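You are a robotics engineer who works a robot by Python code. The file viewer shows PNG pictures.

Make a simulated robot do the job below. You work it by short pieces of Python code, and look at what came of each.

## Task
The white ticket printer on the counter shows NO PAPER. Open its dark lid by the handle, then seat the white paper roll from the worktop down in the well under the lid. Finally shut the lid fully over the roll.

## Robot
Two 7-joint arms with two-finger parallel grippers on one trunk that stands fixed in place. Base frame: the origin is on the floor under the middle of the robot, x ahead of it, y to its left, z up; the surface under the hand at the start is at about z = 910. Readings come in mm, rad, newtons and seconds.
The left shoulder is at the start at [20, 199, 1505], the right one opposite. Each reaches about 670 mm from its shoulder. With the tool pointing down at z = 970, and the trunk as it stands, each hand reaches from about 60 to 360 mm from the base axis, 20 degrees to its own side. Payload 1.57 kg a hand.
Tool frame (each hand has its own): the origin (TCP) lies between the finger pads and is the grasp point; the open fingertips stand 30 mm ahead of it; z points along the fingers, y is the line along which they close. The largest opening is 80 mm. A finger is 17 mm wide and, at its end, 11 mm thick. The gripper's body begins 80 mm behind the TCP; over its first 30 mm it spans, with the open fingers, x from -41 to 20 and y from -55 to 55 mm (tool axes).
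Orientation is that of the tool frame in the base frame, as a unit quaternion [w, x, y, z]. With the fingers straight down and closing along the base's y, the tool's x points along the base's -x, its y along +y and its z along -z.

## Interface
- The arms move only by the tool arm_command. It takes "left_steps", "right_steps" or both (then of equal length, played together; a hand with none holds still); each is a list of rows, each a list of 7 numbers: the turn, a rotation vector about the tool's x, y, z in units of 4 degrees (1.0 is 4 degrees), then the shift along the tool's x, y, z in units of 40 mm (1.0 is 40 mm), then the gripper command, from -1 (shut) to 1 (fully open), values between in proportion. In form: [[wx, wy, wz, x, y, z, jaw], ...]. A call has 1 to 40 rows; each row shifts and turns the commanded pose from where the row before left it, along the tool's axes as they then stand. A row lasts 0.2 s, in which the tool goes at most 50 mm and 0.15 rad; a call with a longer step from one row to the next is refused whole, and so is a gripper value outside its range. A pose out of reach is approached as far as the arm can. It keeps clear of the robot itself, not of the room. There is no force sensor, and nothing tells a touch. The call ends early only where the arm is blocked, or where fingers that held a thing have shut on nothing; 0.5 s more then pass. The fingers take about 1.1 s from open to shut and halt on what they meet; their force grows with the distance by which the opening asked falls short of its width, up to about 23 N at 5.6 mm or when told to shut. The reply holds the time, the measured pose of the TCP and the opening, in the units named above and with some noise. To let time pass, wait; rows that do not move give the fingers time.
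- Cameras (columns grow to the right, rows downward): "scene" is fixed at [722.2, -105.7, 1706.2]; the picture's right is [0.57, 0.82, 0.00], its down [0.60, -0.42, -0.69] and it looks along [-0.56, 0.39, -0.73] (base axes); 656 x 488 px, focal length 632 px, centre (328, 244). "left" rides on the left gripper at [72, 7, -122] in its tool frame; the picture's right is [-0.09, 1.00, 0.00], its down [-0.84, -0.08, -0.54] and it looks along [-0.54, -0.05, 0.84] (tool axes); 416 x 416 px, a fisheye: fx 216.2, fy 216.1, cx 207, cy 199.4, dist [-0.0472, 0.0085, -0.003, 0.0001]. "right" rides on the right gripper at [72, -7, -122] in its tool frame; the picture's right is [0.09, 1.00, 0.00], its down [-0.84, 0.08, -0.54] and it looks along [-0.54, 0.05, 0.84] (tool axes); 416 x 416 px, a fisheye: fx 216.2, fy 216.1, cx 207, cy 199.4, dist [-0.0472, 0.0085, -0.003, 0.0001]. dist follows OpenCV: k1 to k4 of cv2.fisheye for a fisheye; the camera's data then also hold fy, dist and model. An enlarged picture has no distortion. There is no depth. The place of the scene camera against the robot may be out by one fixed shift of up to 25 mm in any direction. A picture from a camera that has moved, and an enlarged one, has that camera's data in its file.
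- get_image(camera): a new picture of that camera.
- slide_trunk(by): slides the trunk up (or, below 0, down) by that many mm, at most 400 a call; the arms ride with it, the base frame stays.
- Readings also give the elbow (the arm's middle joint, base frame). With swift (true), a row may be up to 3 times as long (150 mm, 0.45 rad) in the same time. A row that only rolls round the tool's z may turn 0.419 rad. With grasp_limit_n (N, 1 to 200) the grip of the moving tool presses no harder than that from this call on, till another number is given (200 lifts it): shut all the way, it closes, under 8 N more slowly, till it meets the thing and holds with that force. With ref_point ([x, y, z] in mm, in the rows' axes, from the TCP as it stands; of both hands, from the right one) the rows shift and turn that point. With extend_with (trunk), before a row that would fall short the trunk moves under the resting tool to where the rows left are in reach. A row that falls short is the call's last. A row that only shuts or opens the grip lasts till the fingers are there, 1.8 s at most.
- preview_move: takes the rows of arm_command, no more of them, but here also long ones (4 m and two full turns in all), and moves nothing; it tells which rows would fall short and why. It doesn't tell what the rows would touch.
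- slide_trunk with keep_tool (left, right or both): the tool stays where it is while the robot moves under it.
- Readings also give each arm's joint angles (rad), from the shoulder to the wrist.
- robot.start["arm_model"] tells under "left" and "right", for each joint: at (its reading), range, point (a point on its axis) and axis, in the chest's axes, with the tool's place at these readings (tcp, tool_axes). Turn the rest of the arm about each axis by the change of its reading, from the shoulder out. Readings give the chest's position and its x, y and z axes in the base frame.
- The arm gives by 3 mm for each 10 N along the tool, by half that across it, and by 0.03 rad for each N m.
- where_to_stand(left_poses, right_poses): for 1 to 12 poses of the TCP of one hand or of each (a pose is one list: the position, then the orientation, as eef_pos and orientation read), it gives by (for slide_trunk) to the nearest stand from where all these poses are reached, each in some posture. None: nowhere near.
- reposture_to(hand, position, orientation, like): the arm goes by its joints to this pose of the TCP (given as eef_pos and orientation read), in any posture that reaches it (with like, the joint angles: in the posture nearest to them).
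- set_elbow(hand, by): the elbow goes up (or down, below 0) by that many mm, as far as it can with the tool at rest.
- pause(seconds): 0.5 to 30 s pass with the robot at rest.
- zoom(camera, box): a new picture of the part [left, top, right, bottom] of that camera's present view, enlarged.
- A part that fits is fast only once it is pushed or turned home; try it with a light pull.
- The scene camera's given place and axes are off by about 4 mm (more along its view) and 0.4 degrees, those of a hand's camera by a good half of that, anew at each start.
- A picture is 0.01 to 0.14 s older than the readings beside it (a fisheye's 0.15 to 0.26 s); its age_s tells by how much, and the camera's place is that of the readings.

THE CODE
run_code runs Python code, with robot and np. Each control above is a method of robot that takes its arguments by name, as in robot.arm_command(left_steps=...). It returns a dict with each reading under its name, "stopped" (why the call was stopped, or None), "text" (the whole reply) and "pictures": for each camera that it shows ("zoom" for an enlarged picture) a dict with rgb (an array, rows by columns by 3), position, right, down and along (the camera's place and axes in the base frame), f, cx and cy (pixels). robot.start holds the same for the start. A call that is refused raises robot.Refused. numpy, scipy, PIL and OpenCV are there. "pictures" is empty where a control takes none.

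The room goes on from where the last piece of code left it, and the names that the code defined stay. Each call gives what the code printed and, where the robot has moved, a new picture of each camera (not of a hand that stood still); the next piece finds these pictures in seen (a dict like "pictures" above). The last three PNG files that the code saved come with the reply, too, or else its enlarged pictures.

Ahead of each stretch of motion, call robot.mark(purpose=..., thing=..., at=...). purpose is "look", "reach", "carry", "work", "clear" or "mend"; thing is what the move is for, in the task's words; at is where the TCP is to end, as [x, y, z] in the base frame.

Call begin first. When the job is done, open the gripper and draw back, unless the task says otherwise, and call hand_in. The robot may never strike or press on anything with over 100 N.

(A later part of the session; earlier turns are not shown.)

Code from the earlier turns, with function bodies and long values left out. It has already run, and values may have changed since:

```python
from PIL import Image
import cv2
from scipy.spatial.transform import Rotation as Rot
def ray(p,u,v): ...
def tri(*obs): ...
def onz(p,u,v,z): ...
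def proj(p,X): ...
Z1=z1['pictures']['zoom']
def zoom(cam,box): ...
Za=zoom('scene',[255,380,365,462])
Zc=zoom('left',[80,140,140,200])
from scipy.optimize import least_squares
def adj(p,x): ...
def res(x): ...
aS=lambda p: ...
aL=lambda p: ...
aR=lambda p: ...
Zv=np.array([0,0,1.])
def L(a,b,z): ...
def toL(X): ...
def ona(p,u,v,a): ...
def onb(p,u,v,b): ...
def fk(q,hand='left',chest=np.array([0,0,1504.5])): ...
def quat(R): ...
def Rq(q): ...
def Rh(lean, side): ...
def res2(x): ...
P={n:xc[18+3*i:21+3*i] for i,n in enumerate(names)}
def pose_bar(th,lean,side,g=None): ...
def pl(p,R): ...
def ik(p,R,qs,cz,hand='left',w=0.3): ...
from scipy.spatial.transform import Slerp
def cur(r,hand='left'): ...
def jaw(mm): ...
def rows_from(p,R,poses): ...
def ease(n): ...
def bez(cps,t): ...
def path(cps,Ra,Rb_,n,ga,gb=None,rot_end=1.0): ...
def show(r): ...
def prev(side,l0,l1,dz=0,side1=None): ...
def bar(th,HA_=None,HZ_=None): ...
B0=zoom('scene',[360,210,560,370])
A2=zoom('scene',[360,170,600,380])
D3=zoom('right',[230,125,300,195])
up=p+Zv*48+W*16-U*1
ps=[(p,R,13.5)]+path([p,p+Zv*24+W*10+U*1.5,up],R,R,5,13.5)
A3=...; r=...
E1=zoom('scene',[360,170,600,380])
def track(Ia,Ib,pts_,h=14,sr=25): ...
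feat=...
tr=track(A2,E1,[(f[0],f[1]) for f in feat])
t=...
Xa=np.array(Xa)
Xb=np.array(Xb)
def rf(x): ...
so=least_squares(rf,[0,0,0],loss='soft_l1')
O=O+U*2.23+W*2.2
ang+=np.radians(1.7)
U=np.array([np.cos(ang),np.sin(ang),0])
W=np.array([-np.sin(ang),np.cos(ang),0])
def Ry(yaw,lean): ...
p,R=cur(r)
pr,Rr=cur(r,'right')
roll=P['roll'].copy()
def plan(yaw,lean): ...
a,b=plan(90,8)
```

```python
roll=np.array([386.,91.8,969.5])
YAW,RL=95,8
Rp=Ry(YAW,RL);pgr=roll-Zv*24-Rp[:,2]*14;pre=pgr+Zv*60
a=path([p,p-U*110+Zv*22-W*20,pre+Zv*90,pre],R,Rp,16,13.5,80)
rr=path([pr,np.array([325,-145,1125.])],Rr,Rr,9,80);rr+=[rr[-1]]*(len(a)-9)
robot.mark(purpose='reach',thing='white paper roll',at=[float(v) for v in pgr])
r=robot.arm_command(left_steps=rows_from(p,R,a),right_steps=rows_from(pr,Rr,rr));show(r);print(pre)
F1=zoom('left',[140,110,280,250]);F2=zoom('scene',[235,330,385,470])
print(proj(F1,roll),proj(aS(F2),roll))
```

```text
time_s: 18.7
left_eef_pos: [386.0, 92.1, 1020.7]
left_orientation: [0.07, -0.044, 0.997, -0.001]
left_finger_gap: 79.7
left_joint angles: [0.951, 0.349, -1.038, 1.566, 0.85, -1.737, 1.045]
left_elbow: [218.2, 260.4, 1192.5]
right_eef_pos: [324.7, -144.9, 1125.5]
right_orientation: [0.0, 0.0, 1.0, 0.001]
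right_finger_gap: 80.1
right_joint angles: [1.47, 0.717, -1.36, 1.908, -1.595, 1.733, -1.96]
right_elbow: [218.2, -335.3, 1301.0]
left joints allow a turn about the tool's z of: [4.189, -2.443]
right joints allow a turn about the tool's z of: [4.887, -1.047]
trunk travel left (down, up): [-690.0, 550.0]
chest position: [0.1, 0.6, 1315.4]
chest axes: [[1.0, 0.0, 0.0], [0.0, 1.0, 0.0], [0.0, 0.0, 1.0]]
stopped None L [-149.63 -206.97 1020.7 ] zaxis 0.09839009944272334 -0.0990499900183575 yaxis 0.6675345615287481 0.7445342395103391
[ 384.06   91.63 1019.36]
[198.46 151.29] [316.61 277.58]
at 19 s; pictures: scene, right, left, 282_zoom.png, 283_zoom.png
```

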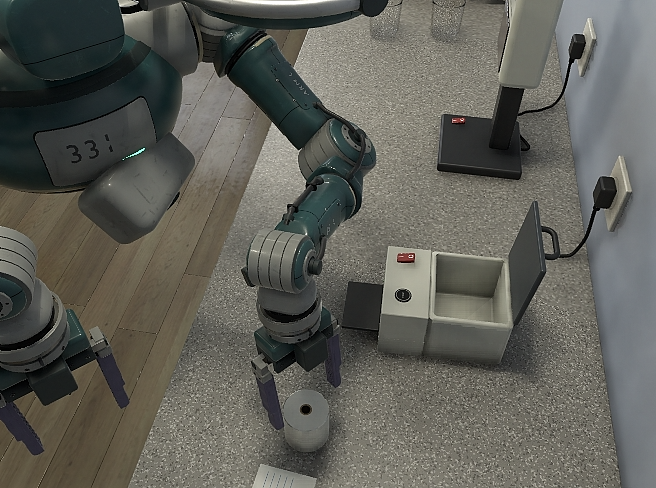

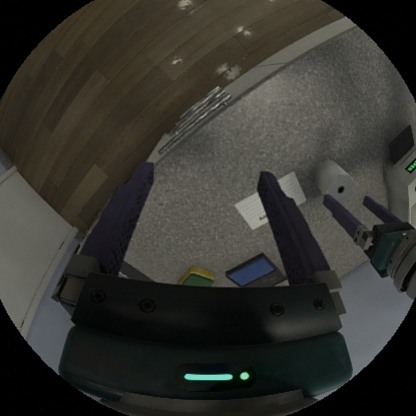

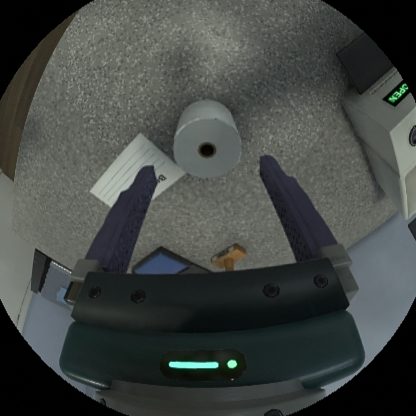

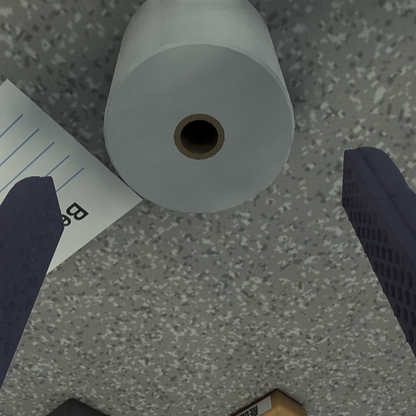

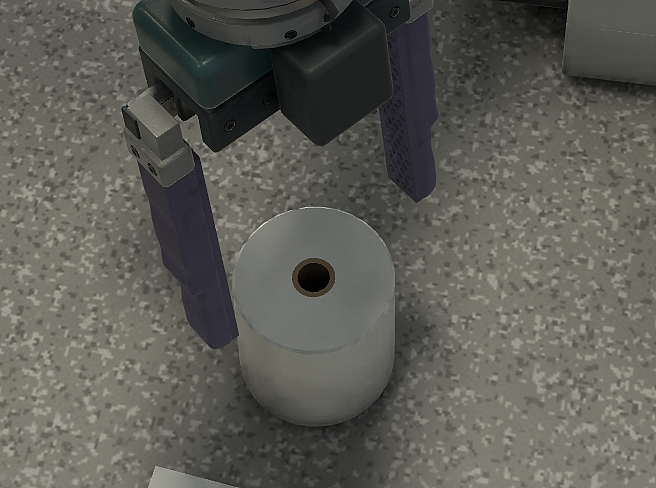

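```python
print(tri((F1,199.3,136),(aS(F2),313.5,277.5)),onz(F1,199.3,136,969.5),onz(aS(F2),313.5,277.5,969.5))
p,R=cur(r)
for v in ([8.5,-40,30],[-8.5,-40,30],[8.5,40,30],[-8.5,40,30]):print(v,proj(F1,p+R@np.array(v)),proj(aS(F2),p+R@np.array(v)))
print(R.T@(F1['position']-p))
print('dia',np.linalg.norm(onz(F1,104,128,968)-onz(F1,295,122,968)))
```

```text
(array([383.13,  92.14, 964.83]), array([0.05, 0.05])) [380.66  92.06 969.5 ] [385.35  90.86 969.5 ]
[8.5, -40, 30] [ 60.09 185.41] [219.66 306.17]
[-8.5, -40, 30] [ 72.37 236.45] [248.42 336.56]
[8.5, 40, 30] [338.82 161.44] [392.52 179.65]
[-8.5, 40, 30] [336.45 214.89] [422.27 207.02]
[  74.      5.63 -122.66]
dia 59.229296484309295
at 19 s; pictures: none, as the robot has not moved
```

```python
roll=np.array([385.,92.2,969.5]);pgr=roll-Zv*24-Rp[:,2]*14
rows=rows_from(p,R,path([p,pgr],R,Rp,5,80))+[[0,0,0,0,0,0,-1]]
r=robot.arm_command(left_steps=rows,grasp_limit_n=18);show(r);print(pgr)
F1=zoom('left',[130,110,290,270]);F2=zoom('scene',[235,330,385,470])
```

```text
time_s: 21.2
left_eef_pos: [380.1, 92.3, 958.8]
left_orientation: [0.069, -0.043, 0.997, 0.007]
left_finger_gap: 59.0
left_joint angles: [0.848, 0.325, -1.101, 1.44, 0.752, -1.573, 1.005]
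left_elbow: [208.5, 252.9, 1170.1]
right_eef_pos: [324.7, -145.0, 1125.5]
right_orientation: [0.0, 0.0, 1.0, 0.001]
right_finger_gap: 80.1
right_joint angles: [1.47, 0.717, -1.36, 1.908, -1.595, 1.733, -1.96]
right_elbow: [218.2, -335.3, 1301.0]
left joints allow a turn about the tool's z of: [4.189, -2.618]
trunk travel left (down, up): [-690.0, 550.0]
chest position: [0.1, 0.6, 1315.4]
chest axes: [[1.0, 0.0, 0.0], [0.0, 1.0, 0.0], [0.0, 0.0, 1.0]]
stopped None L [-153.52 -202.53  958.8 ] zaxis 0.10804978536380756 -0.08637117145202874 yaxis 0.6681866779502972 0.7439504451006305
[383.06  92.03 959.36]
at 21 s; pictures: scene, left, 286_zoom.png, 287_zoom.png
```

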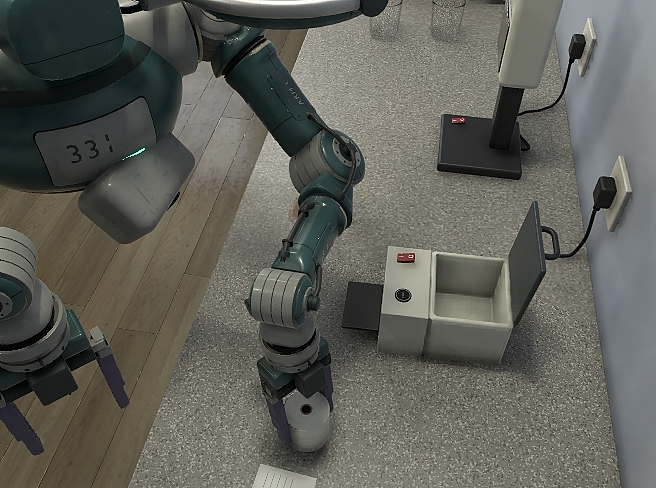

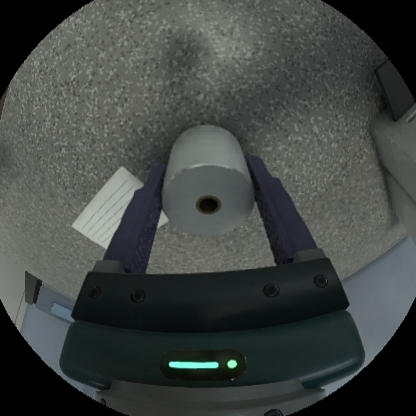

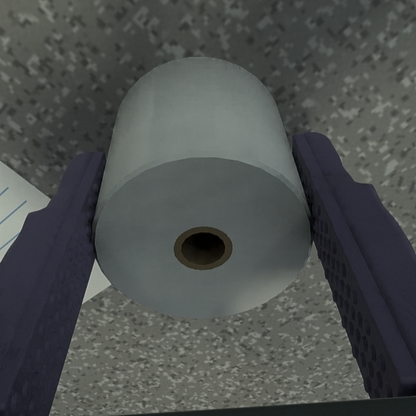

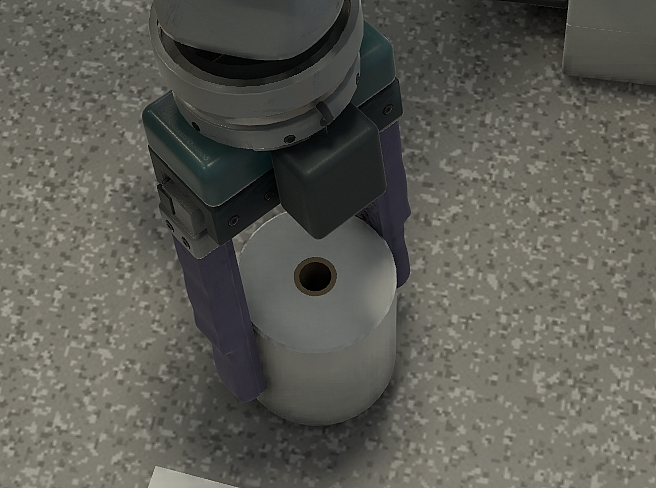

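```python
p,R=cur(r)
off=R.T@(np.array([385.3,92.2,911.])-p)   # roll's bottom centre in the tool frame
Rw=Ry(np.degrees(ang)+90,RL)
pw=L(55.5,0,918)-Rw@off;over=pw+Zv*100
ps=path([p,p+Zv*135,over-W*150-U*100+Zv*40,over+Zv*35,over],R,Rw,18,0)
for pp,RR,g in ps:print(toL(pp+RR@off))
t=robot.preview_move(left_steps=rows_from(p,R,ps+[(pw,Rw,0)]))['text'];print(t)
ok=all((toL(pp+RR@off)[2]>1022) for pp,RR,g in ps if -110<toL(pp+RR@off)[1]<-15)
if 'every row' in t and ok:
    robot.mark(purpose='carry',thing='white paper roll',at=[float(v) for v in pw])
    r=robot.arm_command(left_steps=rows_from(p,R,ps));show(r);print(toL(over))
    F1=zoom('left',[120,70,300,250]);F2=zoom('scene',[380,170,580,370])
```

```text
[-149.32 -205.98  927.66]
[-146.72 -204.47  946.52]
[-141.44 -201.23  966.02]
[-132.95 -195.61  984.81]
[-121.   -187.06 1001.82]
[-105.73 -175.26 1016.32]
[ -87.63 -160.13 1027.91]
[ -67.48 -141.98 1036.46]
[ -46.29 -121.46 1042.06]
[ -25.15  -99.55 1044.97]
[  -5.19  -77.49 1045.52]
[  12.64  -56.58 1044.11]
[  27.58  -38.08 1041.17]
[  39.19  -22.96 1037.09]
[  47.39  -11.79 1032.31]
[  52.43   -4.63 1027.24]
[  54.87   -1.01 1022.33]
[  55.5   -0.  1018. ]
every row is in reach
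time_s: 25.2
left_eef_pos: [372.2, 378.4, 1064.9]
left_orientation: [0.063, -0.395, 0.916, 0.028]
left_finger_gap: 59.0
left_joint angles: [0.984, 1.091, -0.908, 1.51, 1.178, -1.62, 1.119]
left_elbow: [135.6, 401.9, 1258.4]
right_eef_pos: [324.6, -145.0, 1125.5]
right_orientation: [0.0, 0.0, 1.0, 0.001]
right_finger_gap: 80.1
right_joint angles: [1.471, 0.717, -1.358, 1.908, -1.593, 1.735, -1.96]
right_elbow: [214.8, -336.5, 1301.9]
left joints allow a turn about the tool's z of: [4.189, -1.92]
trunk travel left (down, up): [-690.0, 550.0]
chest position: [0.2, 1.2, 1313.8]
chest axes: [[1.0, 0.0, -0.0001], [0.0, 1.0, -0.0001], [0.0001, 0.0001, 1.0]]
stopped None L [  49.98   -1.27 1064.9 ] zaxis 0.13756412628323977 0.0009346826085269399 yaxis 0.004194909708678574 0.9999900365919767
[  50.28    0.93 1065.79]
at 25 s; pictures: scene, left, 291_zoom.png, 292_zoom.png
```

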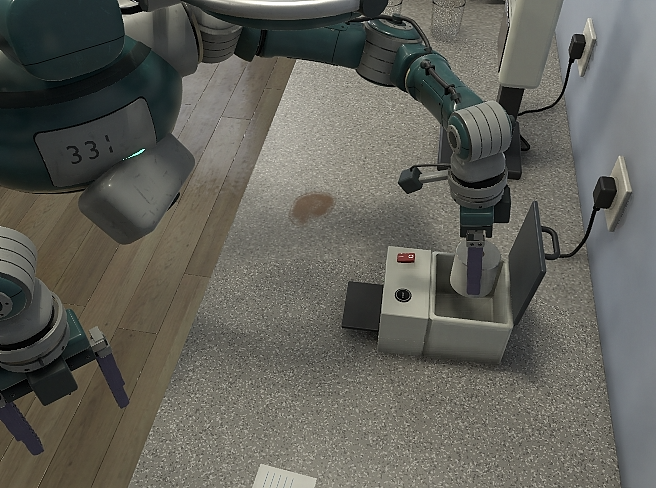

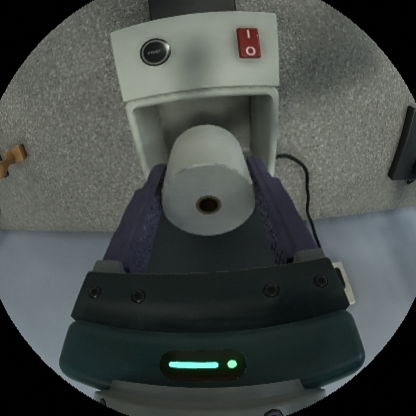

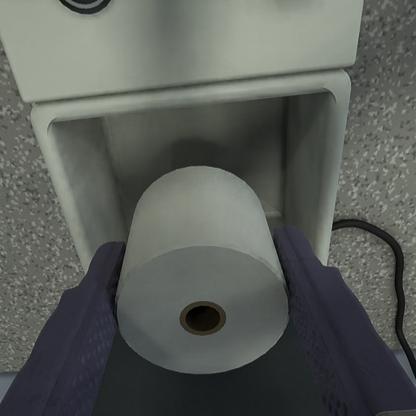

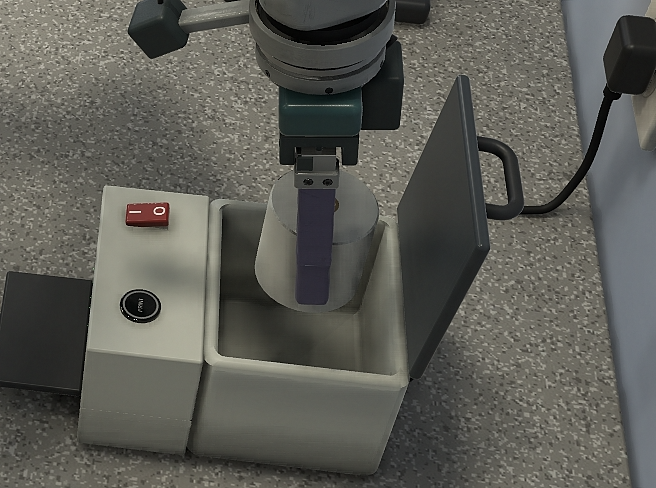

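```python
print('rim',toL(onz(F1,48,124,1003)),toL(onz(F1,335,90,1003)),toL(onz(F1,31,104,1003)),toL(onz(F1,351,72,1003)))
for z in (914,917,920,925,930):
    print(z,'F1 left',toL(onz(F1,105,120,z))[1],toL(onz(F1,122,205,z))[1],'right',toL(onz(F1,288,100,z))[1],toL(onz(F1,282,215,z))[1],'scene far',toL(onz(aS(E1),226,284,z))[1],toL(onz(aS(E1),358,299,z))[1])
G1=zoom('left',[215,90,285,160]);G2=zoom('scene',[430,270,510,330])
for nm,Gx,cal in (('g1',G1,lambda x:x),('g2',G2,aS)):
    im=Gx['rgb'].astype(float);im=np.clip((im-30)*2.0,0,255).astype(np.uint8).copy()
    for a_ in range(10,105,10):
        for z,col in ((917,(255,0,0)),(1003,(0,255,0))):
            u,v=proj(cal(Gx),L(a_,56,z));cv2.circle(im,(int(round(u)),int(round(v))),1,col,-1)
    Image.fromarray(im).save(nm+'.png')
```

```text
rim [   5.43  -59.86 1003.  ] [   4.51   56.77 1003.  ] [  -2.55  -63.97 1003.  ] [  -1.18   62.12 1003.  ]
914 F1 left -57.29200002755853 -59.63617325558902 right 55.669872111372186 55.10323284681708 scene far 57.11132565112985 56.40005496569605
917 F1 left -56.5790445061538 -58.8963658071736 right 55.08887720735957 54.52872865602963 scene far 54.60095285112555 53.892387760715444
920 F1 left -55.8660889847491 -58.15655835875827 right 54.507882303347 53.954224465242135 scene far 52.090580051121286 51.38472055573472
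925 F1 left -54.67782978240795 -56.92354594473263 right 53.539557463326 52.996717480596445 scene far 47.90662538444756 47.205275214100304
930 F1 left -53.489570580066754 -55.69053353070707 right 52.57123262330496 52.039210495950634 scene far 43.722670717773745 43.02582987246585
at 25 s; pictures: g1.png, g2.png
```

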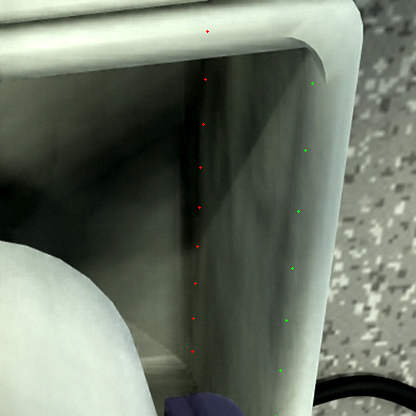

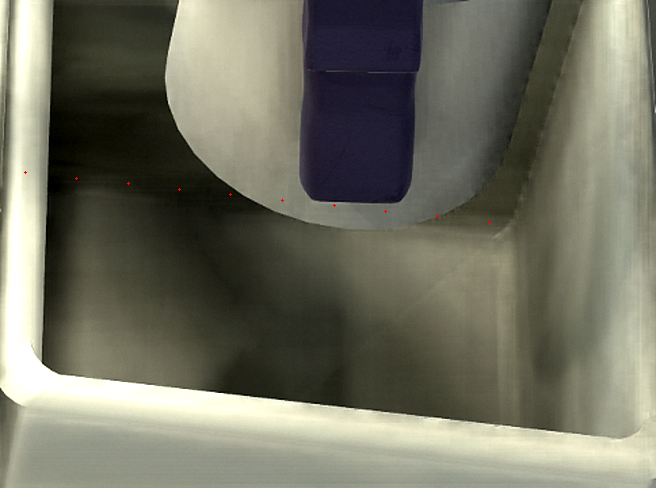

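```python
p,R=cur(r)
pw=L(50,-1.0,963.)
ps=[(p+(pw-p)*t,R,0) for t in (0.1,0.28,0.48,0.67,0.82,0.92,0.97,1.0)]
r=robot.arm_command(left_steps=rows_from(p,R,ps));show(r)
F3=zoom('left',[120,70,300,250]);F4=zoom('scene',[400,210,560,370])
```

```text
time_s: 27.1
left_eef_pos: [373.1, 377.9, 967.8]
left_orientation: [0.063, -0.394, 0.916, 0.029]
left_finger_gap: 59.0
left_joint angles: [0.798, 0.984, -0.963, 1.328, 1.073, -1.347, 1.086]
left_elbow: [138.7, 384.8, 1222.6]
right_eef_pos: [324.9, -144.8, 1125.7]
right_orientation: [0.0, 0.0, 1.0, 0.001]
right_finger_gap: 80.1
right_joint angles: [1.471, 0.717, -1.358, 1.908, -1.593, 1.733, -1.96]
right_elbow: [218.1, -335.0, 1302.0]
left joints allow a turn about the tool's z of: [4.189, -1.92]
trunk travel left (down, up): [-690.0, 550.0]
chest position: [0.4, 1.3, 1314.0]
chest axes: [[1.0, 0.0, 0.0002], [0.0, 1.0, 0.0002], [-0.0002, -0.0002, 1.0]]
stopped None L [ 50.23  -2.27 967.8 ] zaxis 0.13841108423349915 0.0026370393569422708 yaxis 0.00589965508832214 0.9999765167163333
at 27 s; pictures: scene, left, 297_zoom.png, 298_zoom.png
```

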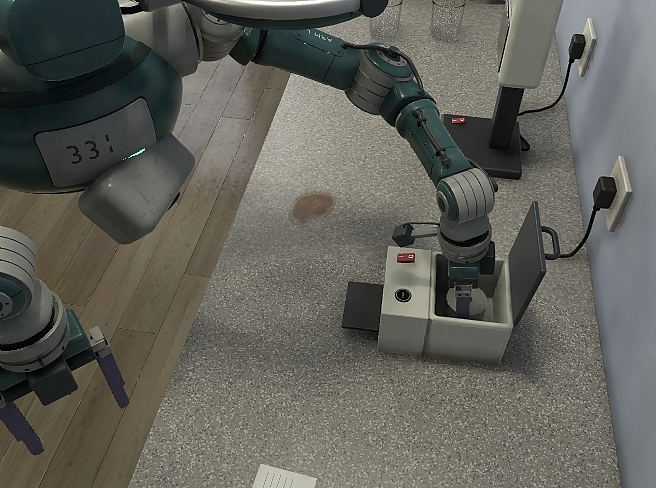

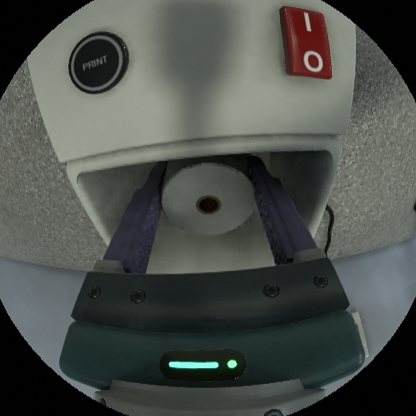

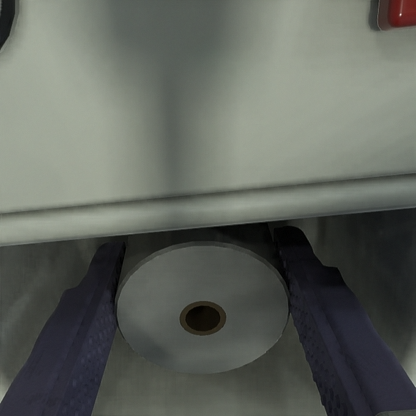

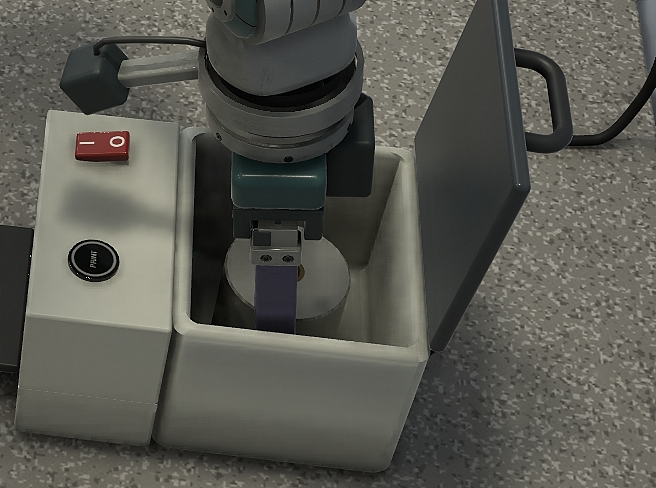

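```python
p,R=cur(r)
BB=0.;SIDE,LEAN=27,4;G=18.
Rc=Rh(LEAN,SIDE)
barp=L(150.0,-0.5,1103.5)
pc=barp-Rc[:,2]*G
prec=pc-Rc[:,2]*50
up1=p+Zv*85-U*4
ps1=[(p+(up1-p)*t,R,68) for t in (0.1,0.32,0.64,1.0)]
n=16;sl=Slerp([0,1],Rot.from_matrix([R,Rc]));ps2=[]
for i in range(1,n+1):
    t=i/n;tt=1-(1-t)**1.35
    pp=bez([up1,up1+Zv*110,prec+Zv*22-U*55+W*5,prec],tt)
    ps2.append((pp,sl(min(1,i/14)).as_matrix(),68+(16-68)*min(1,t/0.6)))
for pp,RR,g in ps2:
    tips=np.array([toL(pp+RR@np.array([x,y,30])) for x in(-8.5,8.5) for y in(-g/2-12,g/2+12)])
    body=np.array([toL(pp+RR@np.array([x,y,-80])) for x in(-41,20) for y in(-55,55)])
    print(toL(pp),round(g),'tip amax %.0f zmin %.0f'%(tips[:,0].max(),tips[:,2].min()),'body amax %.0f zmin %.0f'%(body[:,0].max(),body[:,2].min()))
arc=[(pc,Rc,16)]+[(pc+bar(th)-bar(95.3),Rh(LEAN+(8-LEAN)*min(1,(95.3-th)/30),SIDE),0) for th in range(88,-1,-8)]
rows=rows_from(p,R,ps1+ps2+arc)
print(max(np.linalg.norm(x[:3])*4 for x in rows[:20]),max(np.linalg.norm(x[3:6])*40 for x in rows[:20]))
t=robot.preview_move(left_steps=rows)['text'];print(t)
```

```text
[  47.15   -1.53 1078.55] 63 tip amax 65 zmin 1047 body amax 81 zmin 1154
[  49.72    0.44 1100.33] 57 tip amax 72 zmin 1068 body amax 87 zmin 1174
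[  53.72    3.3  1118.51] 52 tip amax 80 zmin 1086 body amax 95 zmin 1191
[  58.94    6.75 1133.41] 46 tip amax 88 zmin 1101 body amax 103 zmin 1204
[  65.16   10.5  1145.35] 41 tip amax 96 zmin 1113 body amax 112 zmin 1215
[  72.19   14.33 1154.65] 36 tip amax 103 zmin 1122 body amax 121 zmin 1223
[  79.84   18.02 1161.59] 30 tip amax 111 zmin 1130 body amax 131 zmin 1229
[  87.93   21.42 1166.47] 25 tip amax 118 zmin 1135 body amax 140 zmin 1234
[  96.29   24.38 1169.56] 19 tip amax 124 zmin 1138 body amax 149 zmin 1236
[ 104.74   26.82 1171.13] 16 tip amax 131 zmin 1140 body amax 158 zmin 1237
[ 113.12   28.68 1171.43] 16 tip amax 139 zmin 1140 body amax 166 zmin 1236
[ 121.25   29.94 1170.74] 16 tip amax 146 zmin 1139 body amax 173 zmin 1233
[ 128.93   30.63 1169.31] 16 tip amax 152 zmin 1138 body amax 179 zmin 1230
[ 135.93   30.83 1167.42] 16 tip amax 158 zmin 1136 body amax 186 zmin 1226
[ 141.88   30.66 1165.43] 16 tip amax 164 zmin 1134 body amax 192 zmin 1224
[ 145.77   30.37 1163.94] 16 tip amax 168 zmin 1132 body amax 196 zmin 1222
6.570283498495408 30.633863615286945
every row is in reach
at 27 s; pictures: scene
```

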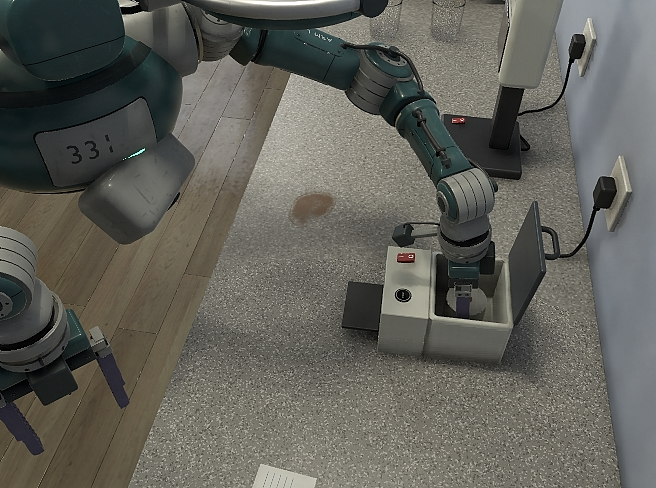

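```python
robot.mark(purpose='clear',thing='white paper roll',at=[float(v) for v in up1])
r=robot.arm_command(left_steps=[[0,0,0,0,0,0,jaw(68)]]+rows_from(p,R,ps1));print(toL(cur(r)[0]),toL(up1),r['left_finger_gap'],r['stopped'])
if r['stopped'] is None:
    robot.mark(purpose='reach',thing='handle of the dark lid',at=[float(v) for v in pc])
    p,R=cur(r)
    r=robot.arm_command(left_steps=rows_from(p,R,[(a+Zv*1.5,b,c) for a,b,c in ps2]));show(r);print(toL(prec))
H1=zoom('left',[150,90,250,190]);H2=zoom('scene',[360,170,600,380]);H3=zoom('scene',[490,190,590,290])
```

```text
[  47.25   -2.6  1050.1 ] [  46.23   -2.27 1052.8 ] 68.1 None
time_s: 32.7
left_eef_pos: [412.2, 470.8, 1164.4]
left_orientation: [0.231, 0.363, 0.901, -0.058]
left_finger_gap: 16.1
left_joint angles: [1.398, 1.014, -0.752, 0.565, 1.384, -1.635, -1.265]
left_elbow: [163.3, 391.8, 1309.2]
right_eef_pos: [324.7, -145.0, 1125.5]
right_orientation: [0.0, 0.0, 1.0, 0.001]
right_finger_gap: 80.1
right_joint angles: [1.471, 0.717, -1.358, 1.908, -1.595, 1.733, -1.96]
right_elbow: [218.1, -335.0, 1302.0]
left joints allow a turn about the tool's z of: [1.745, -4.189]
trunk travel left (down, up): [-690.0, 550.0]
chest position: [0.3, 1.2, 1314.1]
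chest axes: [[1.0, 0.0, 0.0], [0.0, 1.0, 0.0], [0.0, 0.0, 1.0]]
stopped None L [ 144.78   32.66 1164.4 ] zaxis 0.056866604603153355 -0.4590598670049289 yaxis 0.9980013707570746 0.0016256324436931576
[ 145.77   30.37 1163.94]
at 33 s; pictures: scene, left, 304_zoom.png, 305_zoom.png, 306_zoom.png
```

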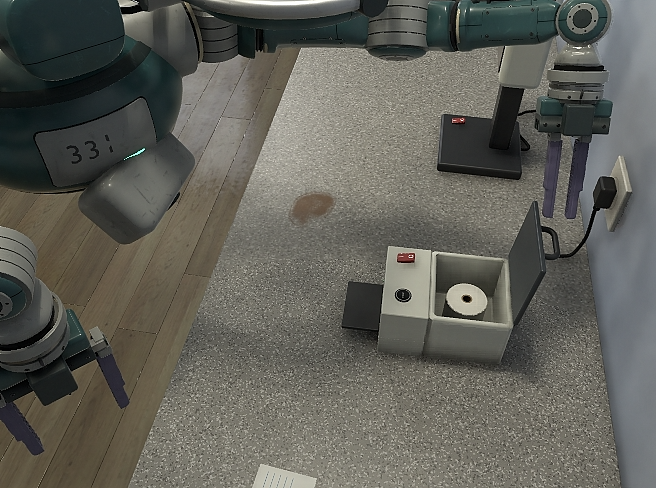

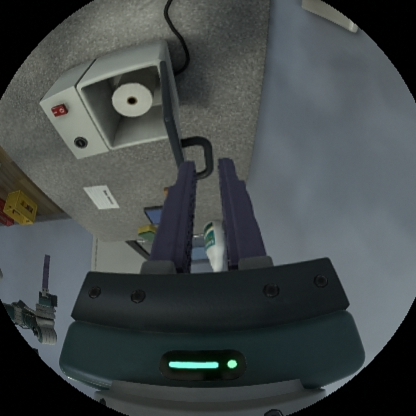

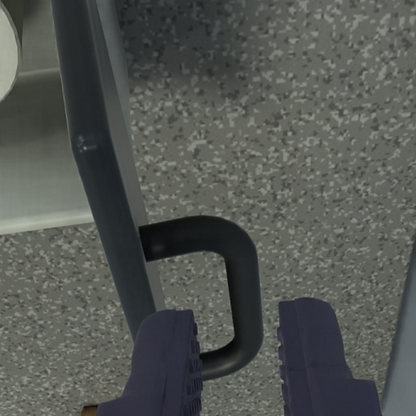

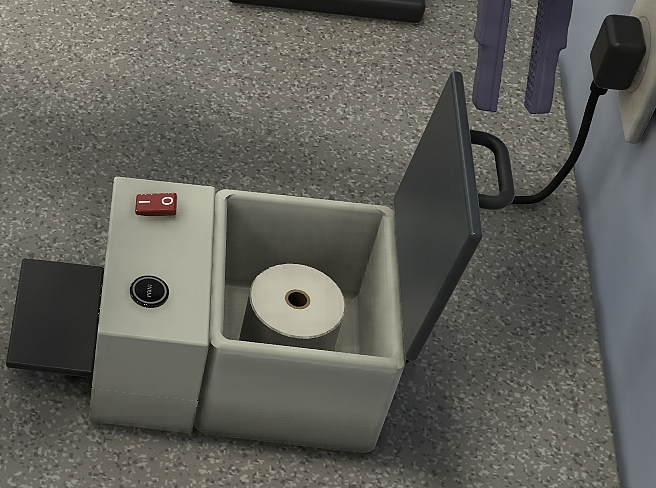

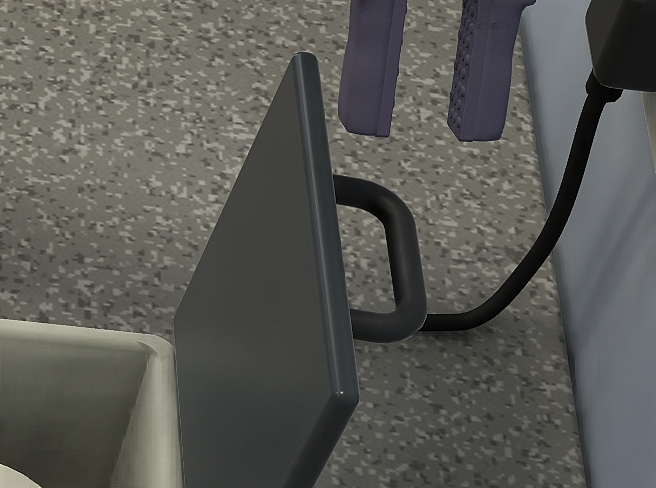

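```python
p,R=cur(r)
tip=toL(p+R@np.array([-8.5,0,30]));print('tip by readings',tip)
for n,uv in [('inner out',(339,110)),('inner pad',(390,136)),('outer pad',(460,140))]:print(n,onb(aS(H3),*uv,tip[1]))
print('posts',onb(aS(H3),352,325,-25.3),onb(aS(H3),334,189,25.3),'bar',onb(aS(H3),405,262,0))
print('edge',onb(aS(H3),359,398,-62.5),onb(aS(H3),318,58,62.5))
tipc=toL(p+R@np.array([8.5,0,30]));print('tipc',tipc,onb(H1,194,310,tipc[1]),onb(H1,279,302,tipc[1]))
print('hand cam bar',toL(onz(H1,245,300,1103.5)),'posts',toL(onz(H1,143,242,1106)),toL(onz(H1,205,366,1105)),'edge',toL(onz(H1,107,143,1120)),toL(onz(H1,154,305,1120)))
print('roll',tri((aS(H2),297,299),(seen['left'],134,100.5)),toL(tri((aS(H2),297,299),(seen['left'],134,100.5))[0]))
```

```text
tip by readings [ 146.25   11.33 1141.7 ]
inner out [ 122.04   11.33 1147.79]
inner pad [ 136.88   11.33 1140.36]
outer pad [ 154.48   11.33 1141.29]
posts [ 132.12  -25.3  1106.  ] [ 131.97   25.3  1106.14] bar [ 148.3    -0.   1105.96]
edge [ 127.36  -62.5  1118.48] [ 127.56   62.5  1120.17]
tipc [ 146.72   26.44 1133.91] [ 139.03   26.44 1131.58] [ 156.84   26.44 1132.56]
hand cam bar [ 150.65   -4.91 1103.5 ] posts [ 128.66   22.57 1106.  ] [ 137.06  -29.09 1105.  ] edge [ 128.71   60.74 1120.  ] [ 129.43   16.58 1120.  ]
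roll (array([375.98, 383.72, 974.23]), array([2.51, 2.51])) [ 56.45  -0.4  974.23]
at 33 s; pictures: none, as the robot has not moved
```

```python
G=19.
pc=L(150.8,-1.5,1104.3)-Rc[:,2]*G
zc=Rc[:,2]
ps=[(pc-zc*46+U*0.0,Rc,16),(pc-zc*38,Rc,16),(pc-zc*27,Rc,16),(pc-zc*15,Rc,16),(pc-zc*5,Rc,16),(pc-U*1.0,Rc,16)]
rows=rows_from(p,R,ps)+[[0,0,0,0,0,0,-1]]
t=robot.preview_move(left_steps=rows)['text'];print(t)
if 'every row' in t:
    robot.mark(purpose='reach',thing='handle of the dark lid',at=[float(v) for v in pc])
    r=robot.arm_command(left_steps=rows,grasp_limit_n=8);show(r);print(toL(pc))
    H1=zoom('left',[150,110,250,210]);H4=zoom('scene',[360,170,600,380]);H3=zoom('scene',[490,190,590,290])
```

```text
every row is in reach
time_s: 35.3
left_eef_pos: [434.0, 458.1, 1122.6]
left_orientation: [0.229, 0.36, 0.903, -0.052]
left_finger_gap: 7.7
left_joint angles: [1.311, 0.93, -0.742, 0.503, 1.377, -1.51, -1.281]
left_elbow: [176.5, 381.3, 1294.7]
right_eef_pos: [324.9, -144.8, 1125.5]
right_orientation: [0.0, 0.0, 1.0, 0.001]
right_finger_gap: 80.1
right_joint angles: [1.471, 0.717, -1.358, 1.908, -1.593, 1.733, -1.96]
right_elbow: [218.1, -335.0, 1302.0]
left joints allow a turn about the tool's z of: [1.745, -4.189]
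trunk travel left (down, up): [-690.0, 550.0]
chest position: [0.5, 1.4, 1314.1]
chest axes: [[1.0, 0.0, 0.0003], [0.0, 1.0, 0.0003], [-0.0003, -0.0003, 1.0]]
stopped None L [ 150.41    8.06 1122.6 ] zaxis 0.0680318647912381 -0.45139512934295273 yaxis 0.9974244634422083 0.010465828850425924
[ 149.62    7.13 1121.19]
at 35 s; pictures: scene, left, 310_zoom.png, 311_zoom.png, 312_zoom.png
```

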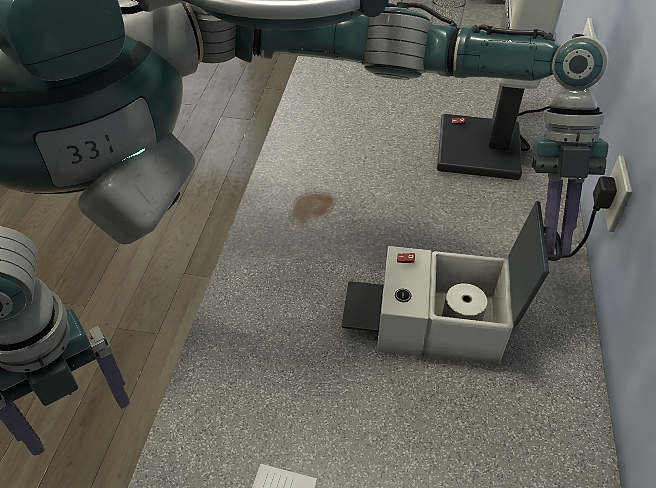

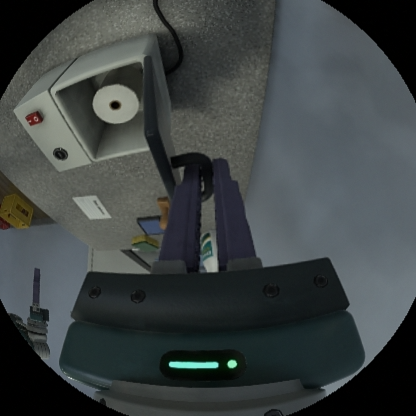

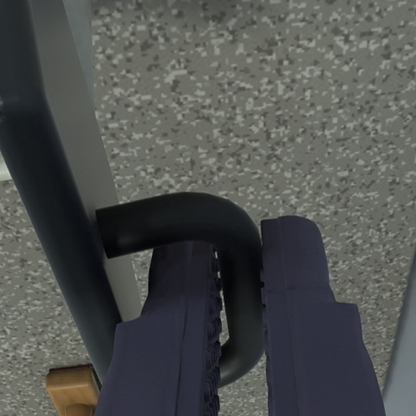

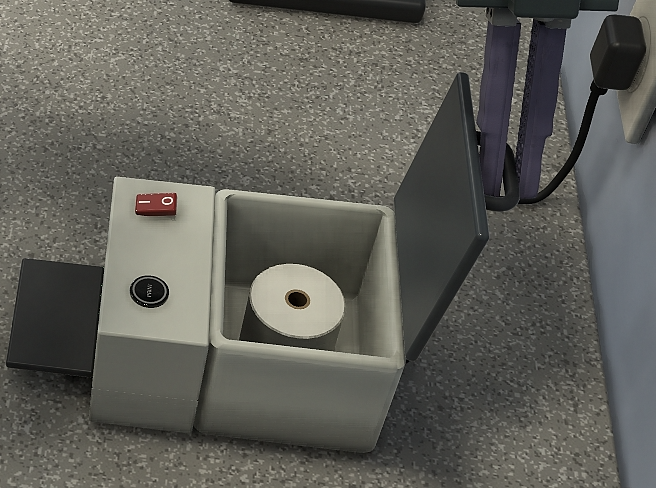

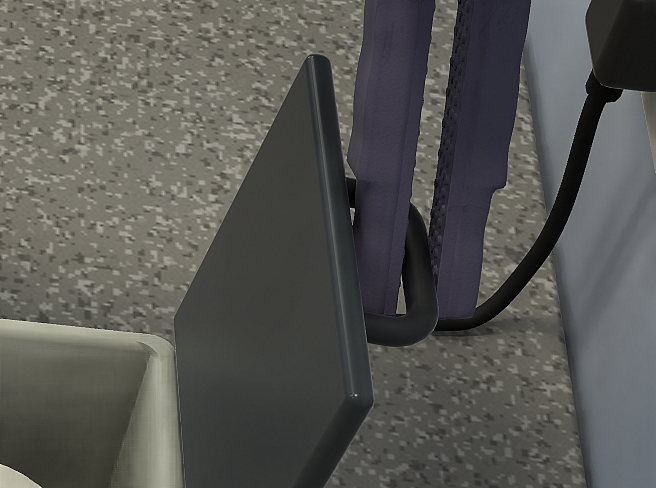

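```python
p,R=cur(r);gp=p+R[:,2]*G;th0=96.5
d0=gp-bar(th0);d1=L(13.2,-0.5,1035.5)-bar(0)
print(toL(gp),d0,d1)
ps=[]
for th in (94,90,84,77,70,63,56,49,42,35,28,21,15,10,6,3,1,0):
    f=(th0-th)/th0;RR=Slerp([0,1],Rot.from_matrix([R,Rh(8,SIDE)]))(min(1,f*3)).as_matrix()
    ps.append((bar(th)+d0*(1-f)+d1*f-RR[:,2]*G,RR,0))
rows=rows_from(p,R,ps)
t=robot.preview_move(left_steps=rows)['text'];print(t)
if 'every row' in t:
    robot.mark(purpose='work',thing='dark lid, shut over the roll',at=[float(v) for v in ps[-1][0]])
    r=robot.arm_command(left_steps=rows);show(r);print(toL(ps[-1][0]))
    J1=zoom('left',[130,20,340,230]);J2=zoom('scene',[360,210,560,370]);J3=zoom('right',[385,135,416,200])
```

```text
[ 151.7    -0.52 1105.7 ] [-0.25 -1.02  2.76] [ 0.37 -0.34  0.  ]
every row is in reach
time_s: 39.3
left_eef_pos: [340.2, 356.7, 1050.3]
left_orientation: [0.244, 0.374, 0.895, -0.021]
left_finger_gap: 7.9
left_joint angles: [0.564, 1.581, -0.902, 1.861, 1.606, -0.759, -0.564]
left_elbow: [44.4, 437.5, 1309.1]
right_eef_pos: [323.8, -145.0, 1125.8]
right_orientation: [0.0, 0.0, 1.0, 0.001]
right_finger_gap: 80.1
right_joint angles: [1.471, 0.717, -1.358, 1.908, -1.593, 1.735, -1.96]
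right_elbow: [215.4, -337.0, 1300.1]
left joints allow a turn about the tool's z of: [2.443, -3.491]
trunk travel left (down, up): [-690.0, 550.0]
chest position: [0.7, 1.4, 1313.7]
chest axes: [[1.0, 0.0, 0.0007], [0.0, 1.0, 0.0004], [-0.0007, -0.0004, 1.0]]
stopped None L [  12.28    7.27 1050.3 ] zaxis 0.12687221773989132 -0.4574245922384269 yaxis 0.9894529092691274 -0.004169643919024094
[  10.84    8.13 1052.26]
at 39 s; pictures: scene, left, 316_zoom.png, 317_zoom.png, 318_zoom.png
```

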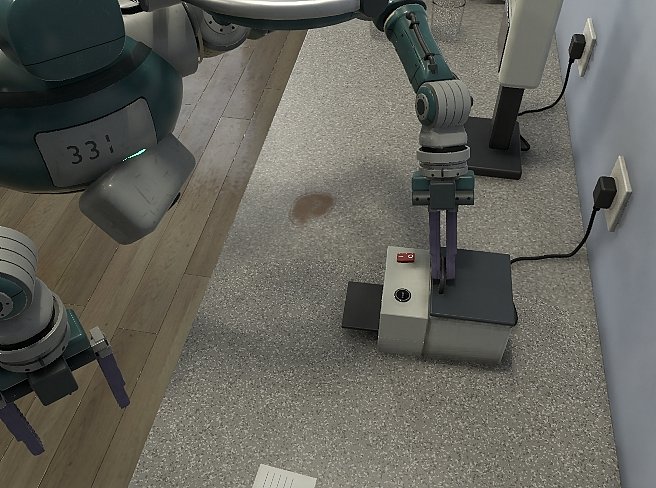

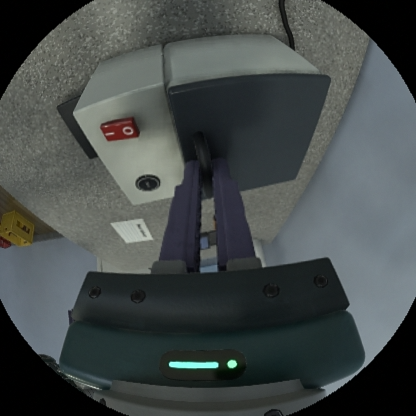

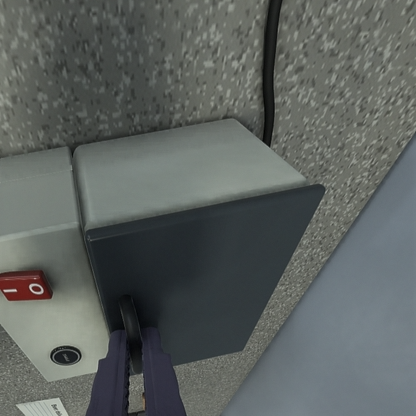

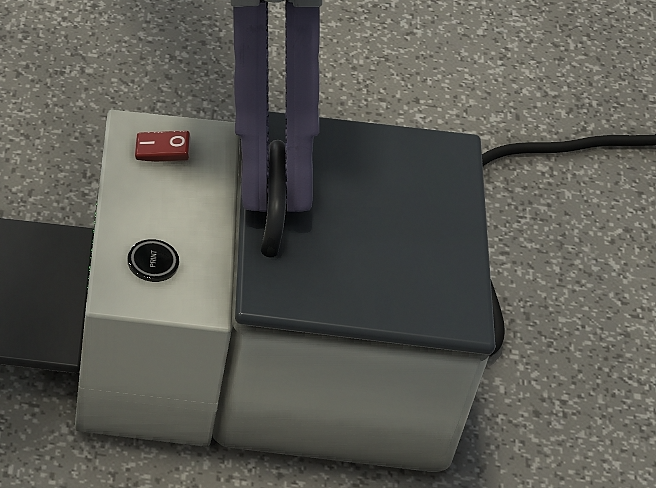

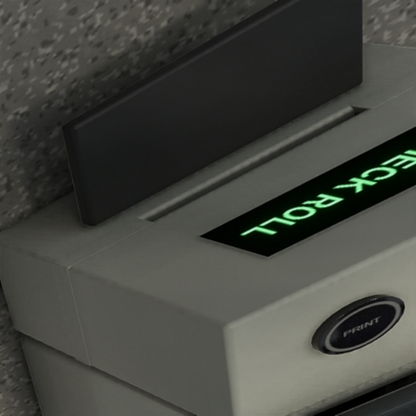

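```python
import time
time.sleep(2.4)
z=robot.zoom(camera='right',box=[392,135,416,190]);print(z['text'][:200]);J3=z['pictures']['zoom']
print('lid corner',onb(aS(J2),239,313,-63.5))
```

```text
3.97 times; it has an f, cx and cy of its own
lid corner [  -1.02  -63.5  1013.88]
at 39 s; pictures: 320_zoom.png
```

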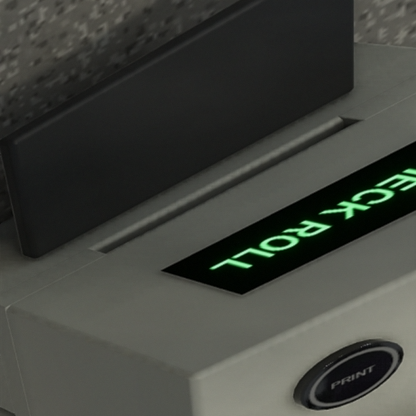

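```python
r=robot.pause(seconds=1.0);print(r['time_s'],r['left_eef_pos'],r['chest axes'])
J3=zoom('right',[392,135,416,190]);J4=zoom('scene',[405,290,465,335]);J5=zoom('left',[140,55,220,135])
print(proj(aS(J4),L(-0.4,-63.5,1009.7)),proj(J5,L(0,63.5,1009.7)))
```

```text
40.3 [340.2, 356.7, 1050.1] [[1.0, 0.0, 0.0007], [0.0, 1.0, 0.0004], [-0.0007, -0.0004, 1.0]]
[283.88 266.34] [172.81 214.39]
at 40 s; pictures: scene, 322_zoom.png, 323_zoom.png, 324_zoom.png
```

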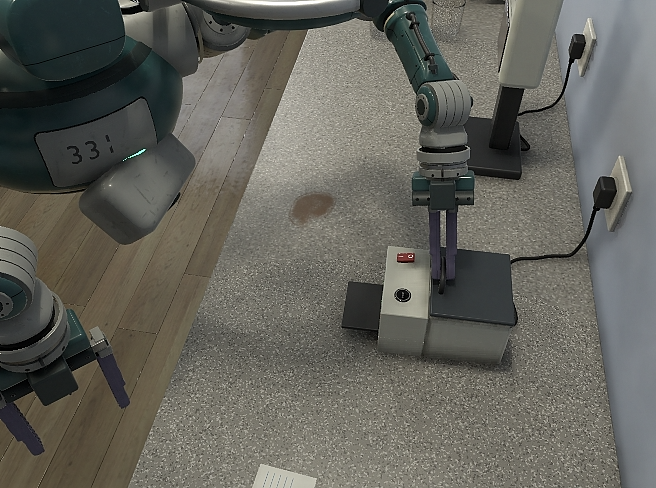

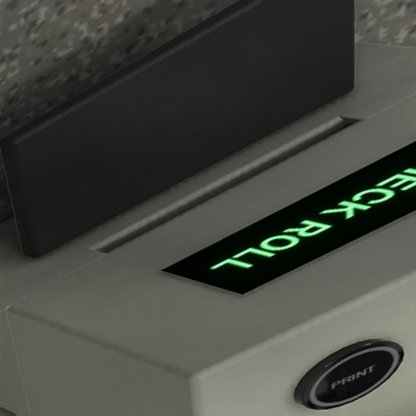

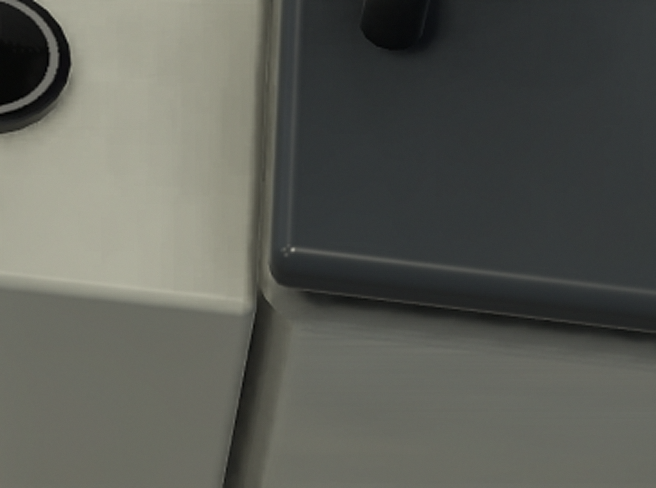

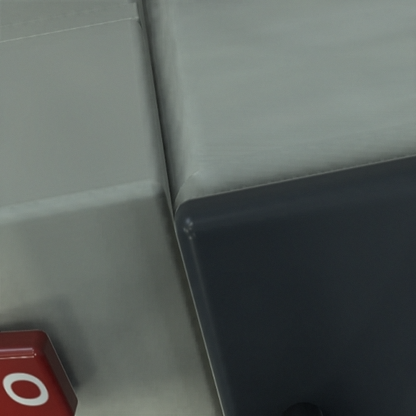

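```python
def rect(pic,Ofr,an,b,a0=-25,a1=125,z0=975,z1=1045,sc=6):
    Uf=np.array([np.cos(an),np.sin(an),0]);Wf=np.array([-np.sin(an),np.cos(an),0])
    aa,zz=np.meshgrid(np.arange(a0,a1,1/sc),np.arange(z1,z0,-1/sc))
    X=Ofr+aa[...,None]*Uf+b*Wf+zz[...,None]*Zv-pic['position']
    u=pic['cx']+pic['f']*(X@pic['right'])/(X@pic['along']);v=pic['cy']+pic['f']*(X@pic['down'])/(X@pic['along'])
    return cv2.remap(pic['rgb'],u.astype(np.float32),v.astype(np.float32),cv2.INTER_CUBIC)
O_old=(P['FL']+P['FR'])/2;O_old[2]=0
i0=rect(aS(B0),O_old,np.radians(45.2),-63.5,z0=985,z1=1025);i1=rect(aS(J2),O,ang,-63.5,z0=985,z1=1025);i2=rect(aS(Z1),O_old,np.radians(45.2),-63.5,z0=985,z1=1025)
ims=[]
for im in (i2,i0,i1):
    im=np.clip(im.astype(float)*1.5,0,255).astype(np.uint8);im[(1025-1010)*6,::6]=(255,0,0);im[(1025-1003)*6,::6]=(0,255,0);ims.append(im)
Image.fromarray(np.vstack(ims)).save('cmp.png')
Image.fromarray(np.hstack([B0['rgb'][80:400,180:520],J2['rgb'][80:400,180:520]])).resize((1360,640),Image.BICUBIC).save('cmp2.png')
```

```text
at 40 s; pictures: cmp.png, cmp2.png
```

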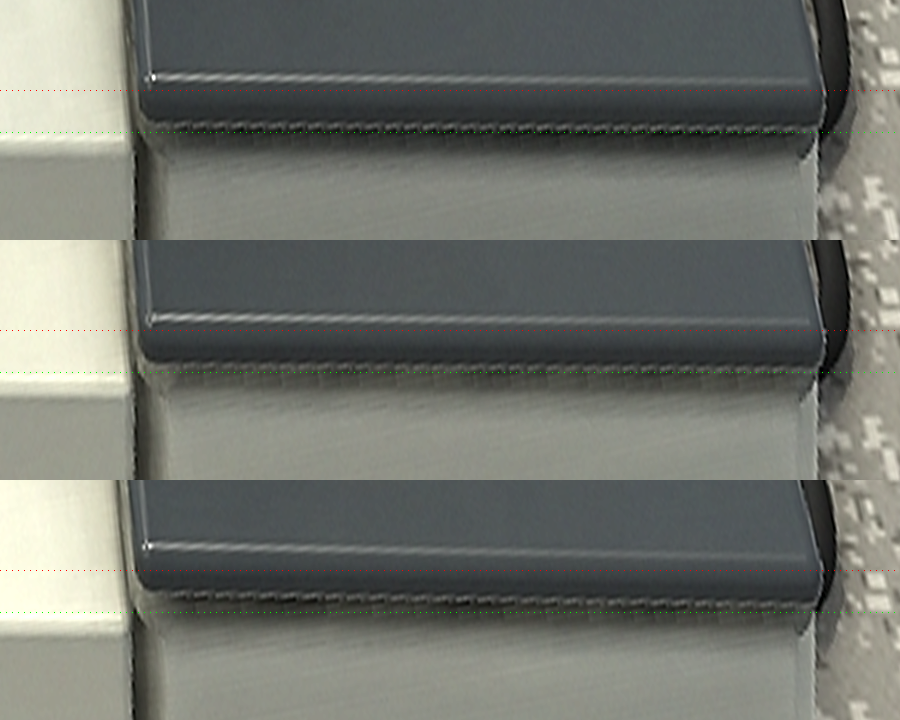

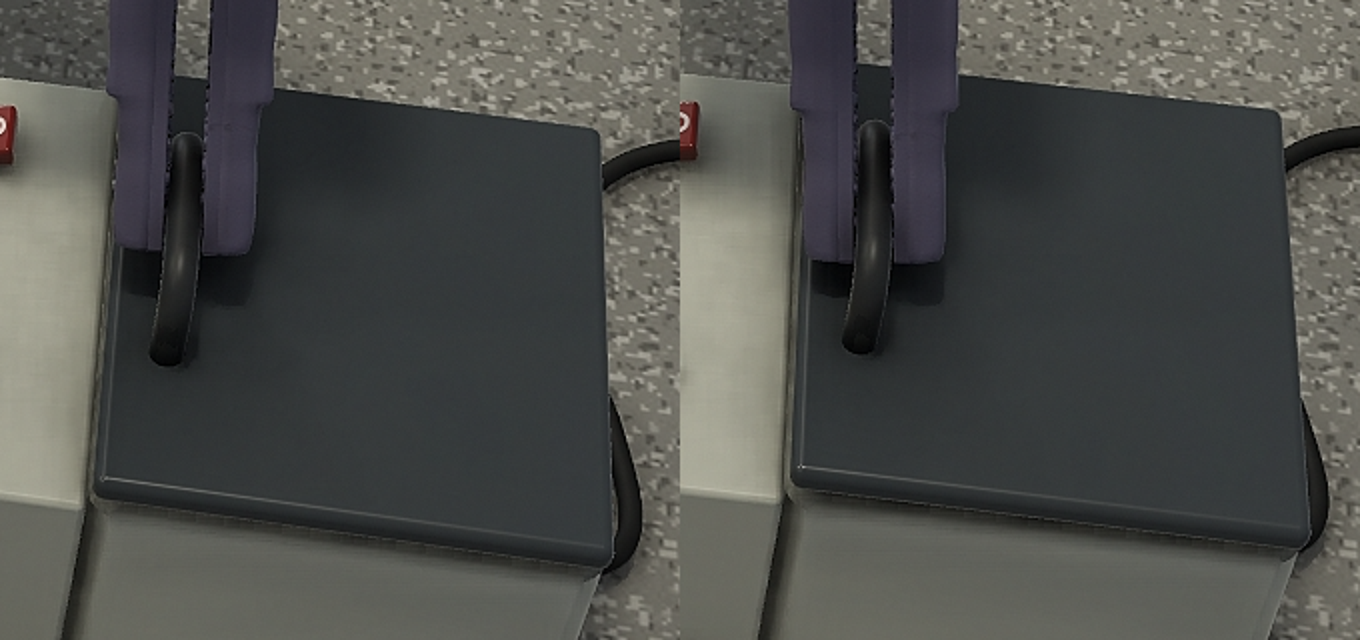

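```python
p,R=cur(r)
robot.mark(purpose='work',thing='dark lid, pressed fully shut',at=[float(v) for v in p-Zv*3])
r=robot.arm_command(left_steps=rows_from(p,R,[(p-Zv*1.5,R,0),(p-Zv*3,R,0)]),grasp_limit_n=12);show(r)
J3=zoom('right',[392,135,416,190]);J2b=zoom('scene',[360,210,560,370])
i3=rect(aS(J2b),O,ang,-63.5,z0=985,z1=1025)
im=np.clip(i3.astype(float)*1.5,0,255).astype(np.uint8);im[(1025-1010)*6,::6]=(255,0,0);im[(1025-1003)*6,::6]=(0,255,0)
Image.fromarray(np.vstack([ims[0],ims[2],im])).save('cmp.png');Image.fromarray(J3['rgb']).save('disp.png');Image.fromarray(J2b['rgb']).save('j2b.png')
```

```text
time_s: 40.9
left_eef_pos: [339.1, 355.7, 1048.6]
left_orientation: [0.244, 0.374, 0.895, -0.021]
left_finger_gap: 7.6
left_joint angles: [0.562, 1.578, -0.904, 1.855, 1.604, -0.757, -0.567]
left_elbow: [44.2, 437.8, 1307.2]
right_eef_pos: [323.8, -144.9, 1125.9]
right_orientation: [0.0, 0.0, 1.0, 0.001]
right_finger_gap: 80.1
right_joint angles: [1.471, 0.717, -1.358, 1.908, -1.593, 1.735, -1.96]
right_elbow: [215.4, -337.0, 1300.1]
left joints allow a turn about the tool's z of: [2.443, -3.491]
trunk travel left (down, up): [-690.0, 550.0]
chest position: [0.7, 1.4, 1313.7]
chest axes: [[1.0, 0.0, 0.0008], [0.0, 1.0, 0.0004], [-0.0008, -0.0004, 1.0]]
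stopped None L [  10.79    7.39 1048.6 ] zaxis 0.12687221773989132 -0.4574245922384269 yaxis 0.9894529092691274 -0.004169643919024094
at 41 s; pictures: scene, cmp.png, disp.png, j2b.png
```

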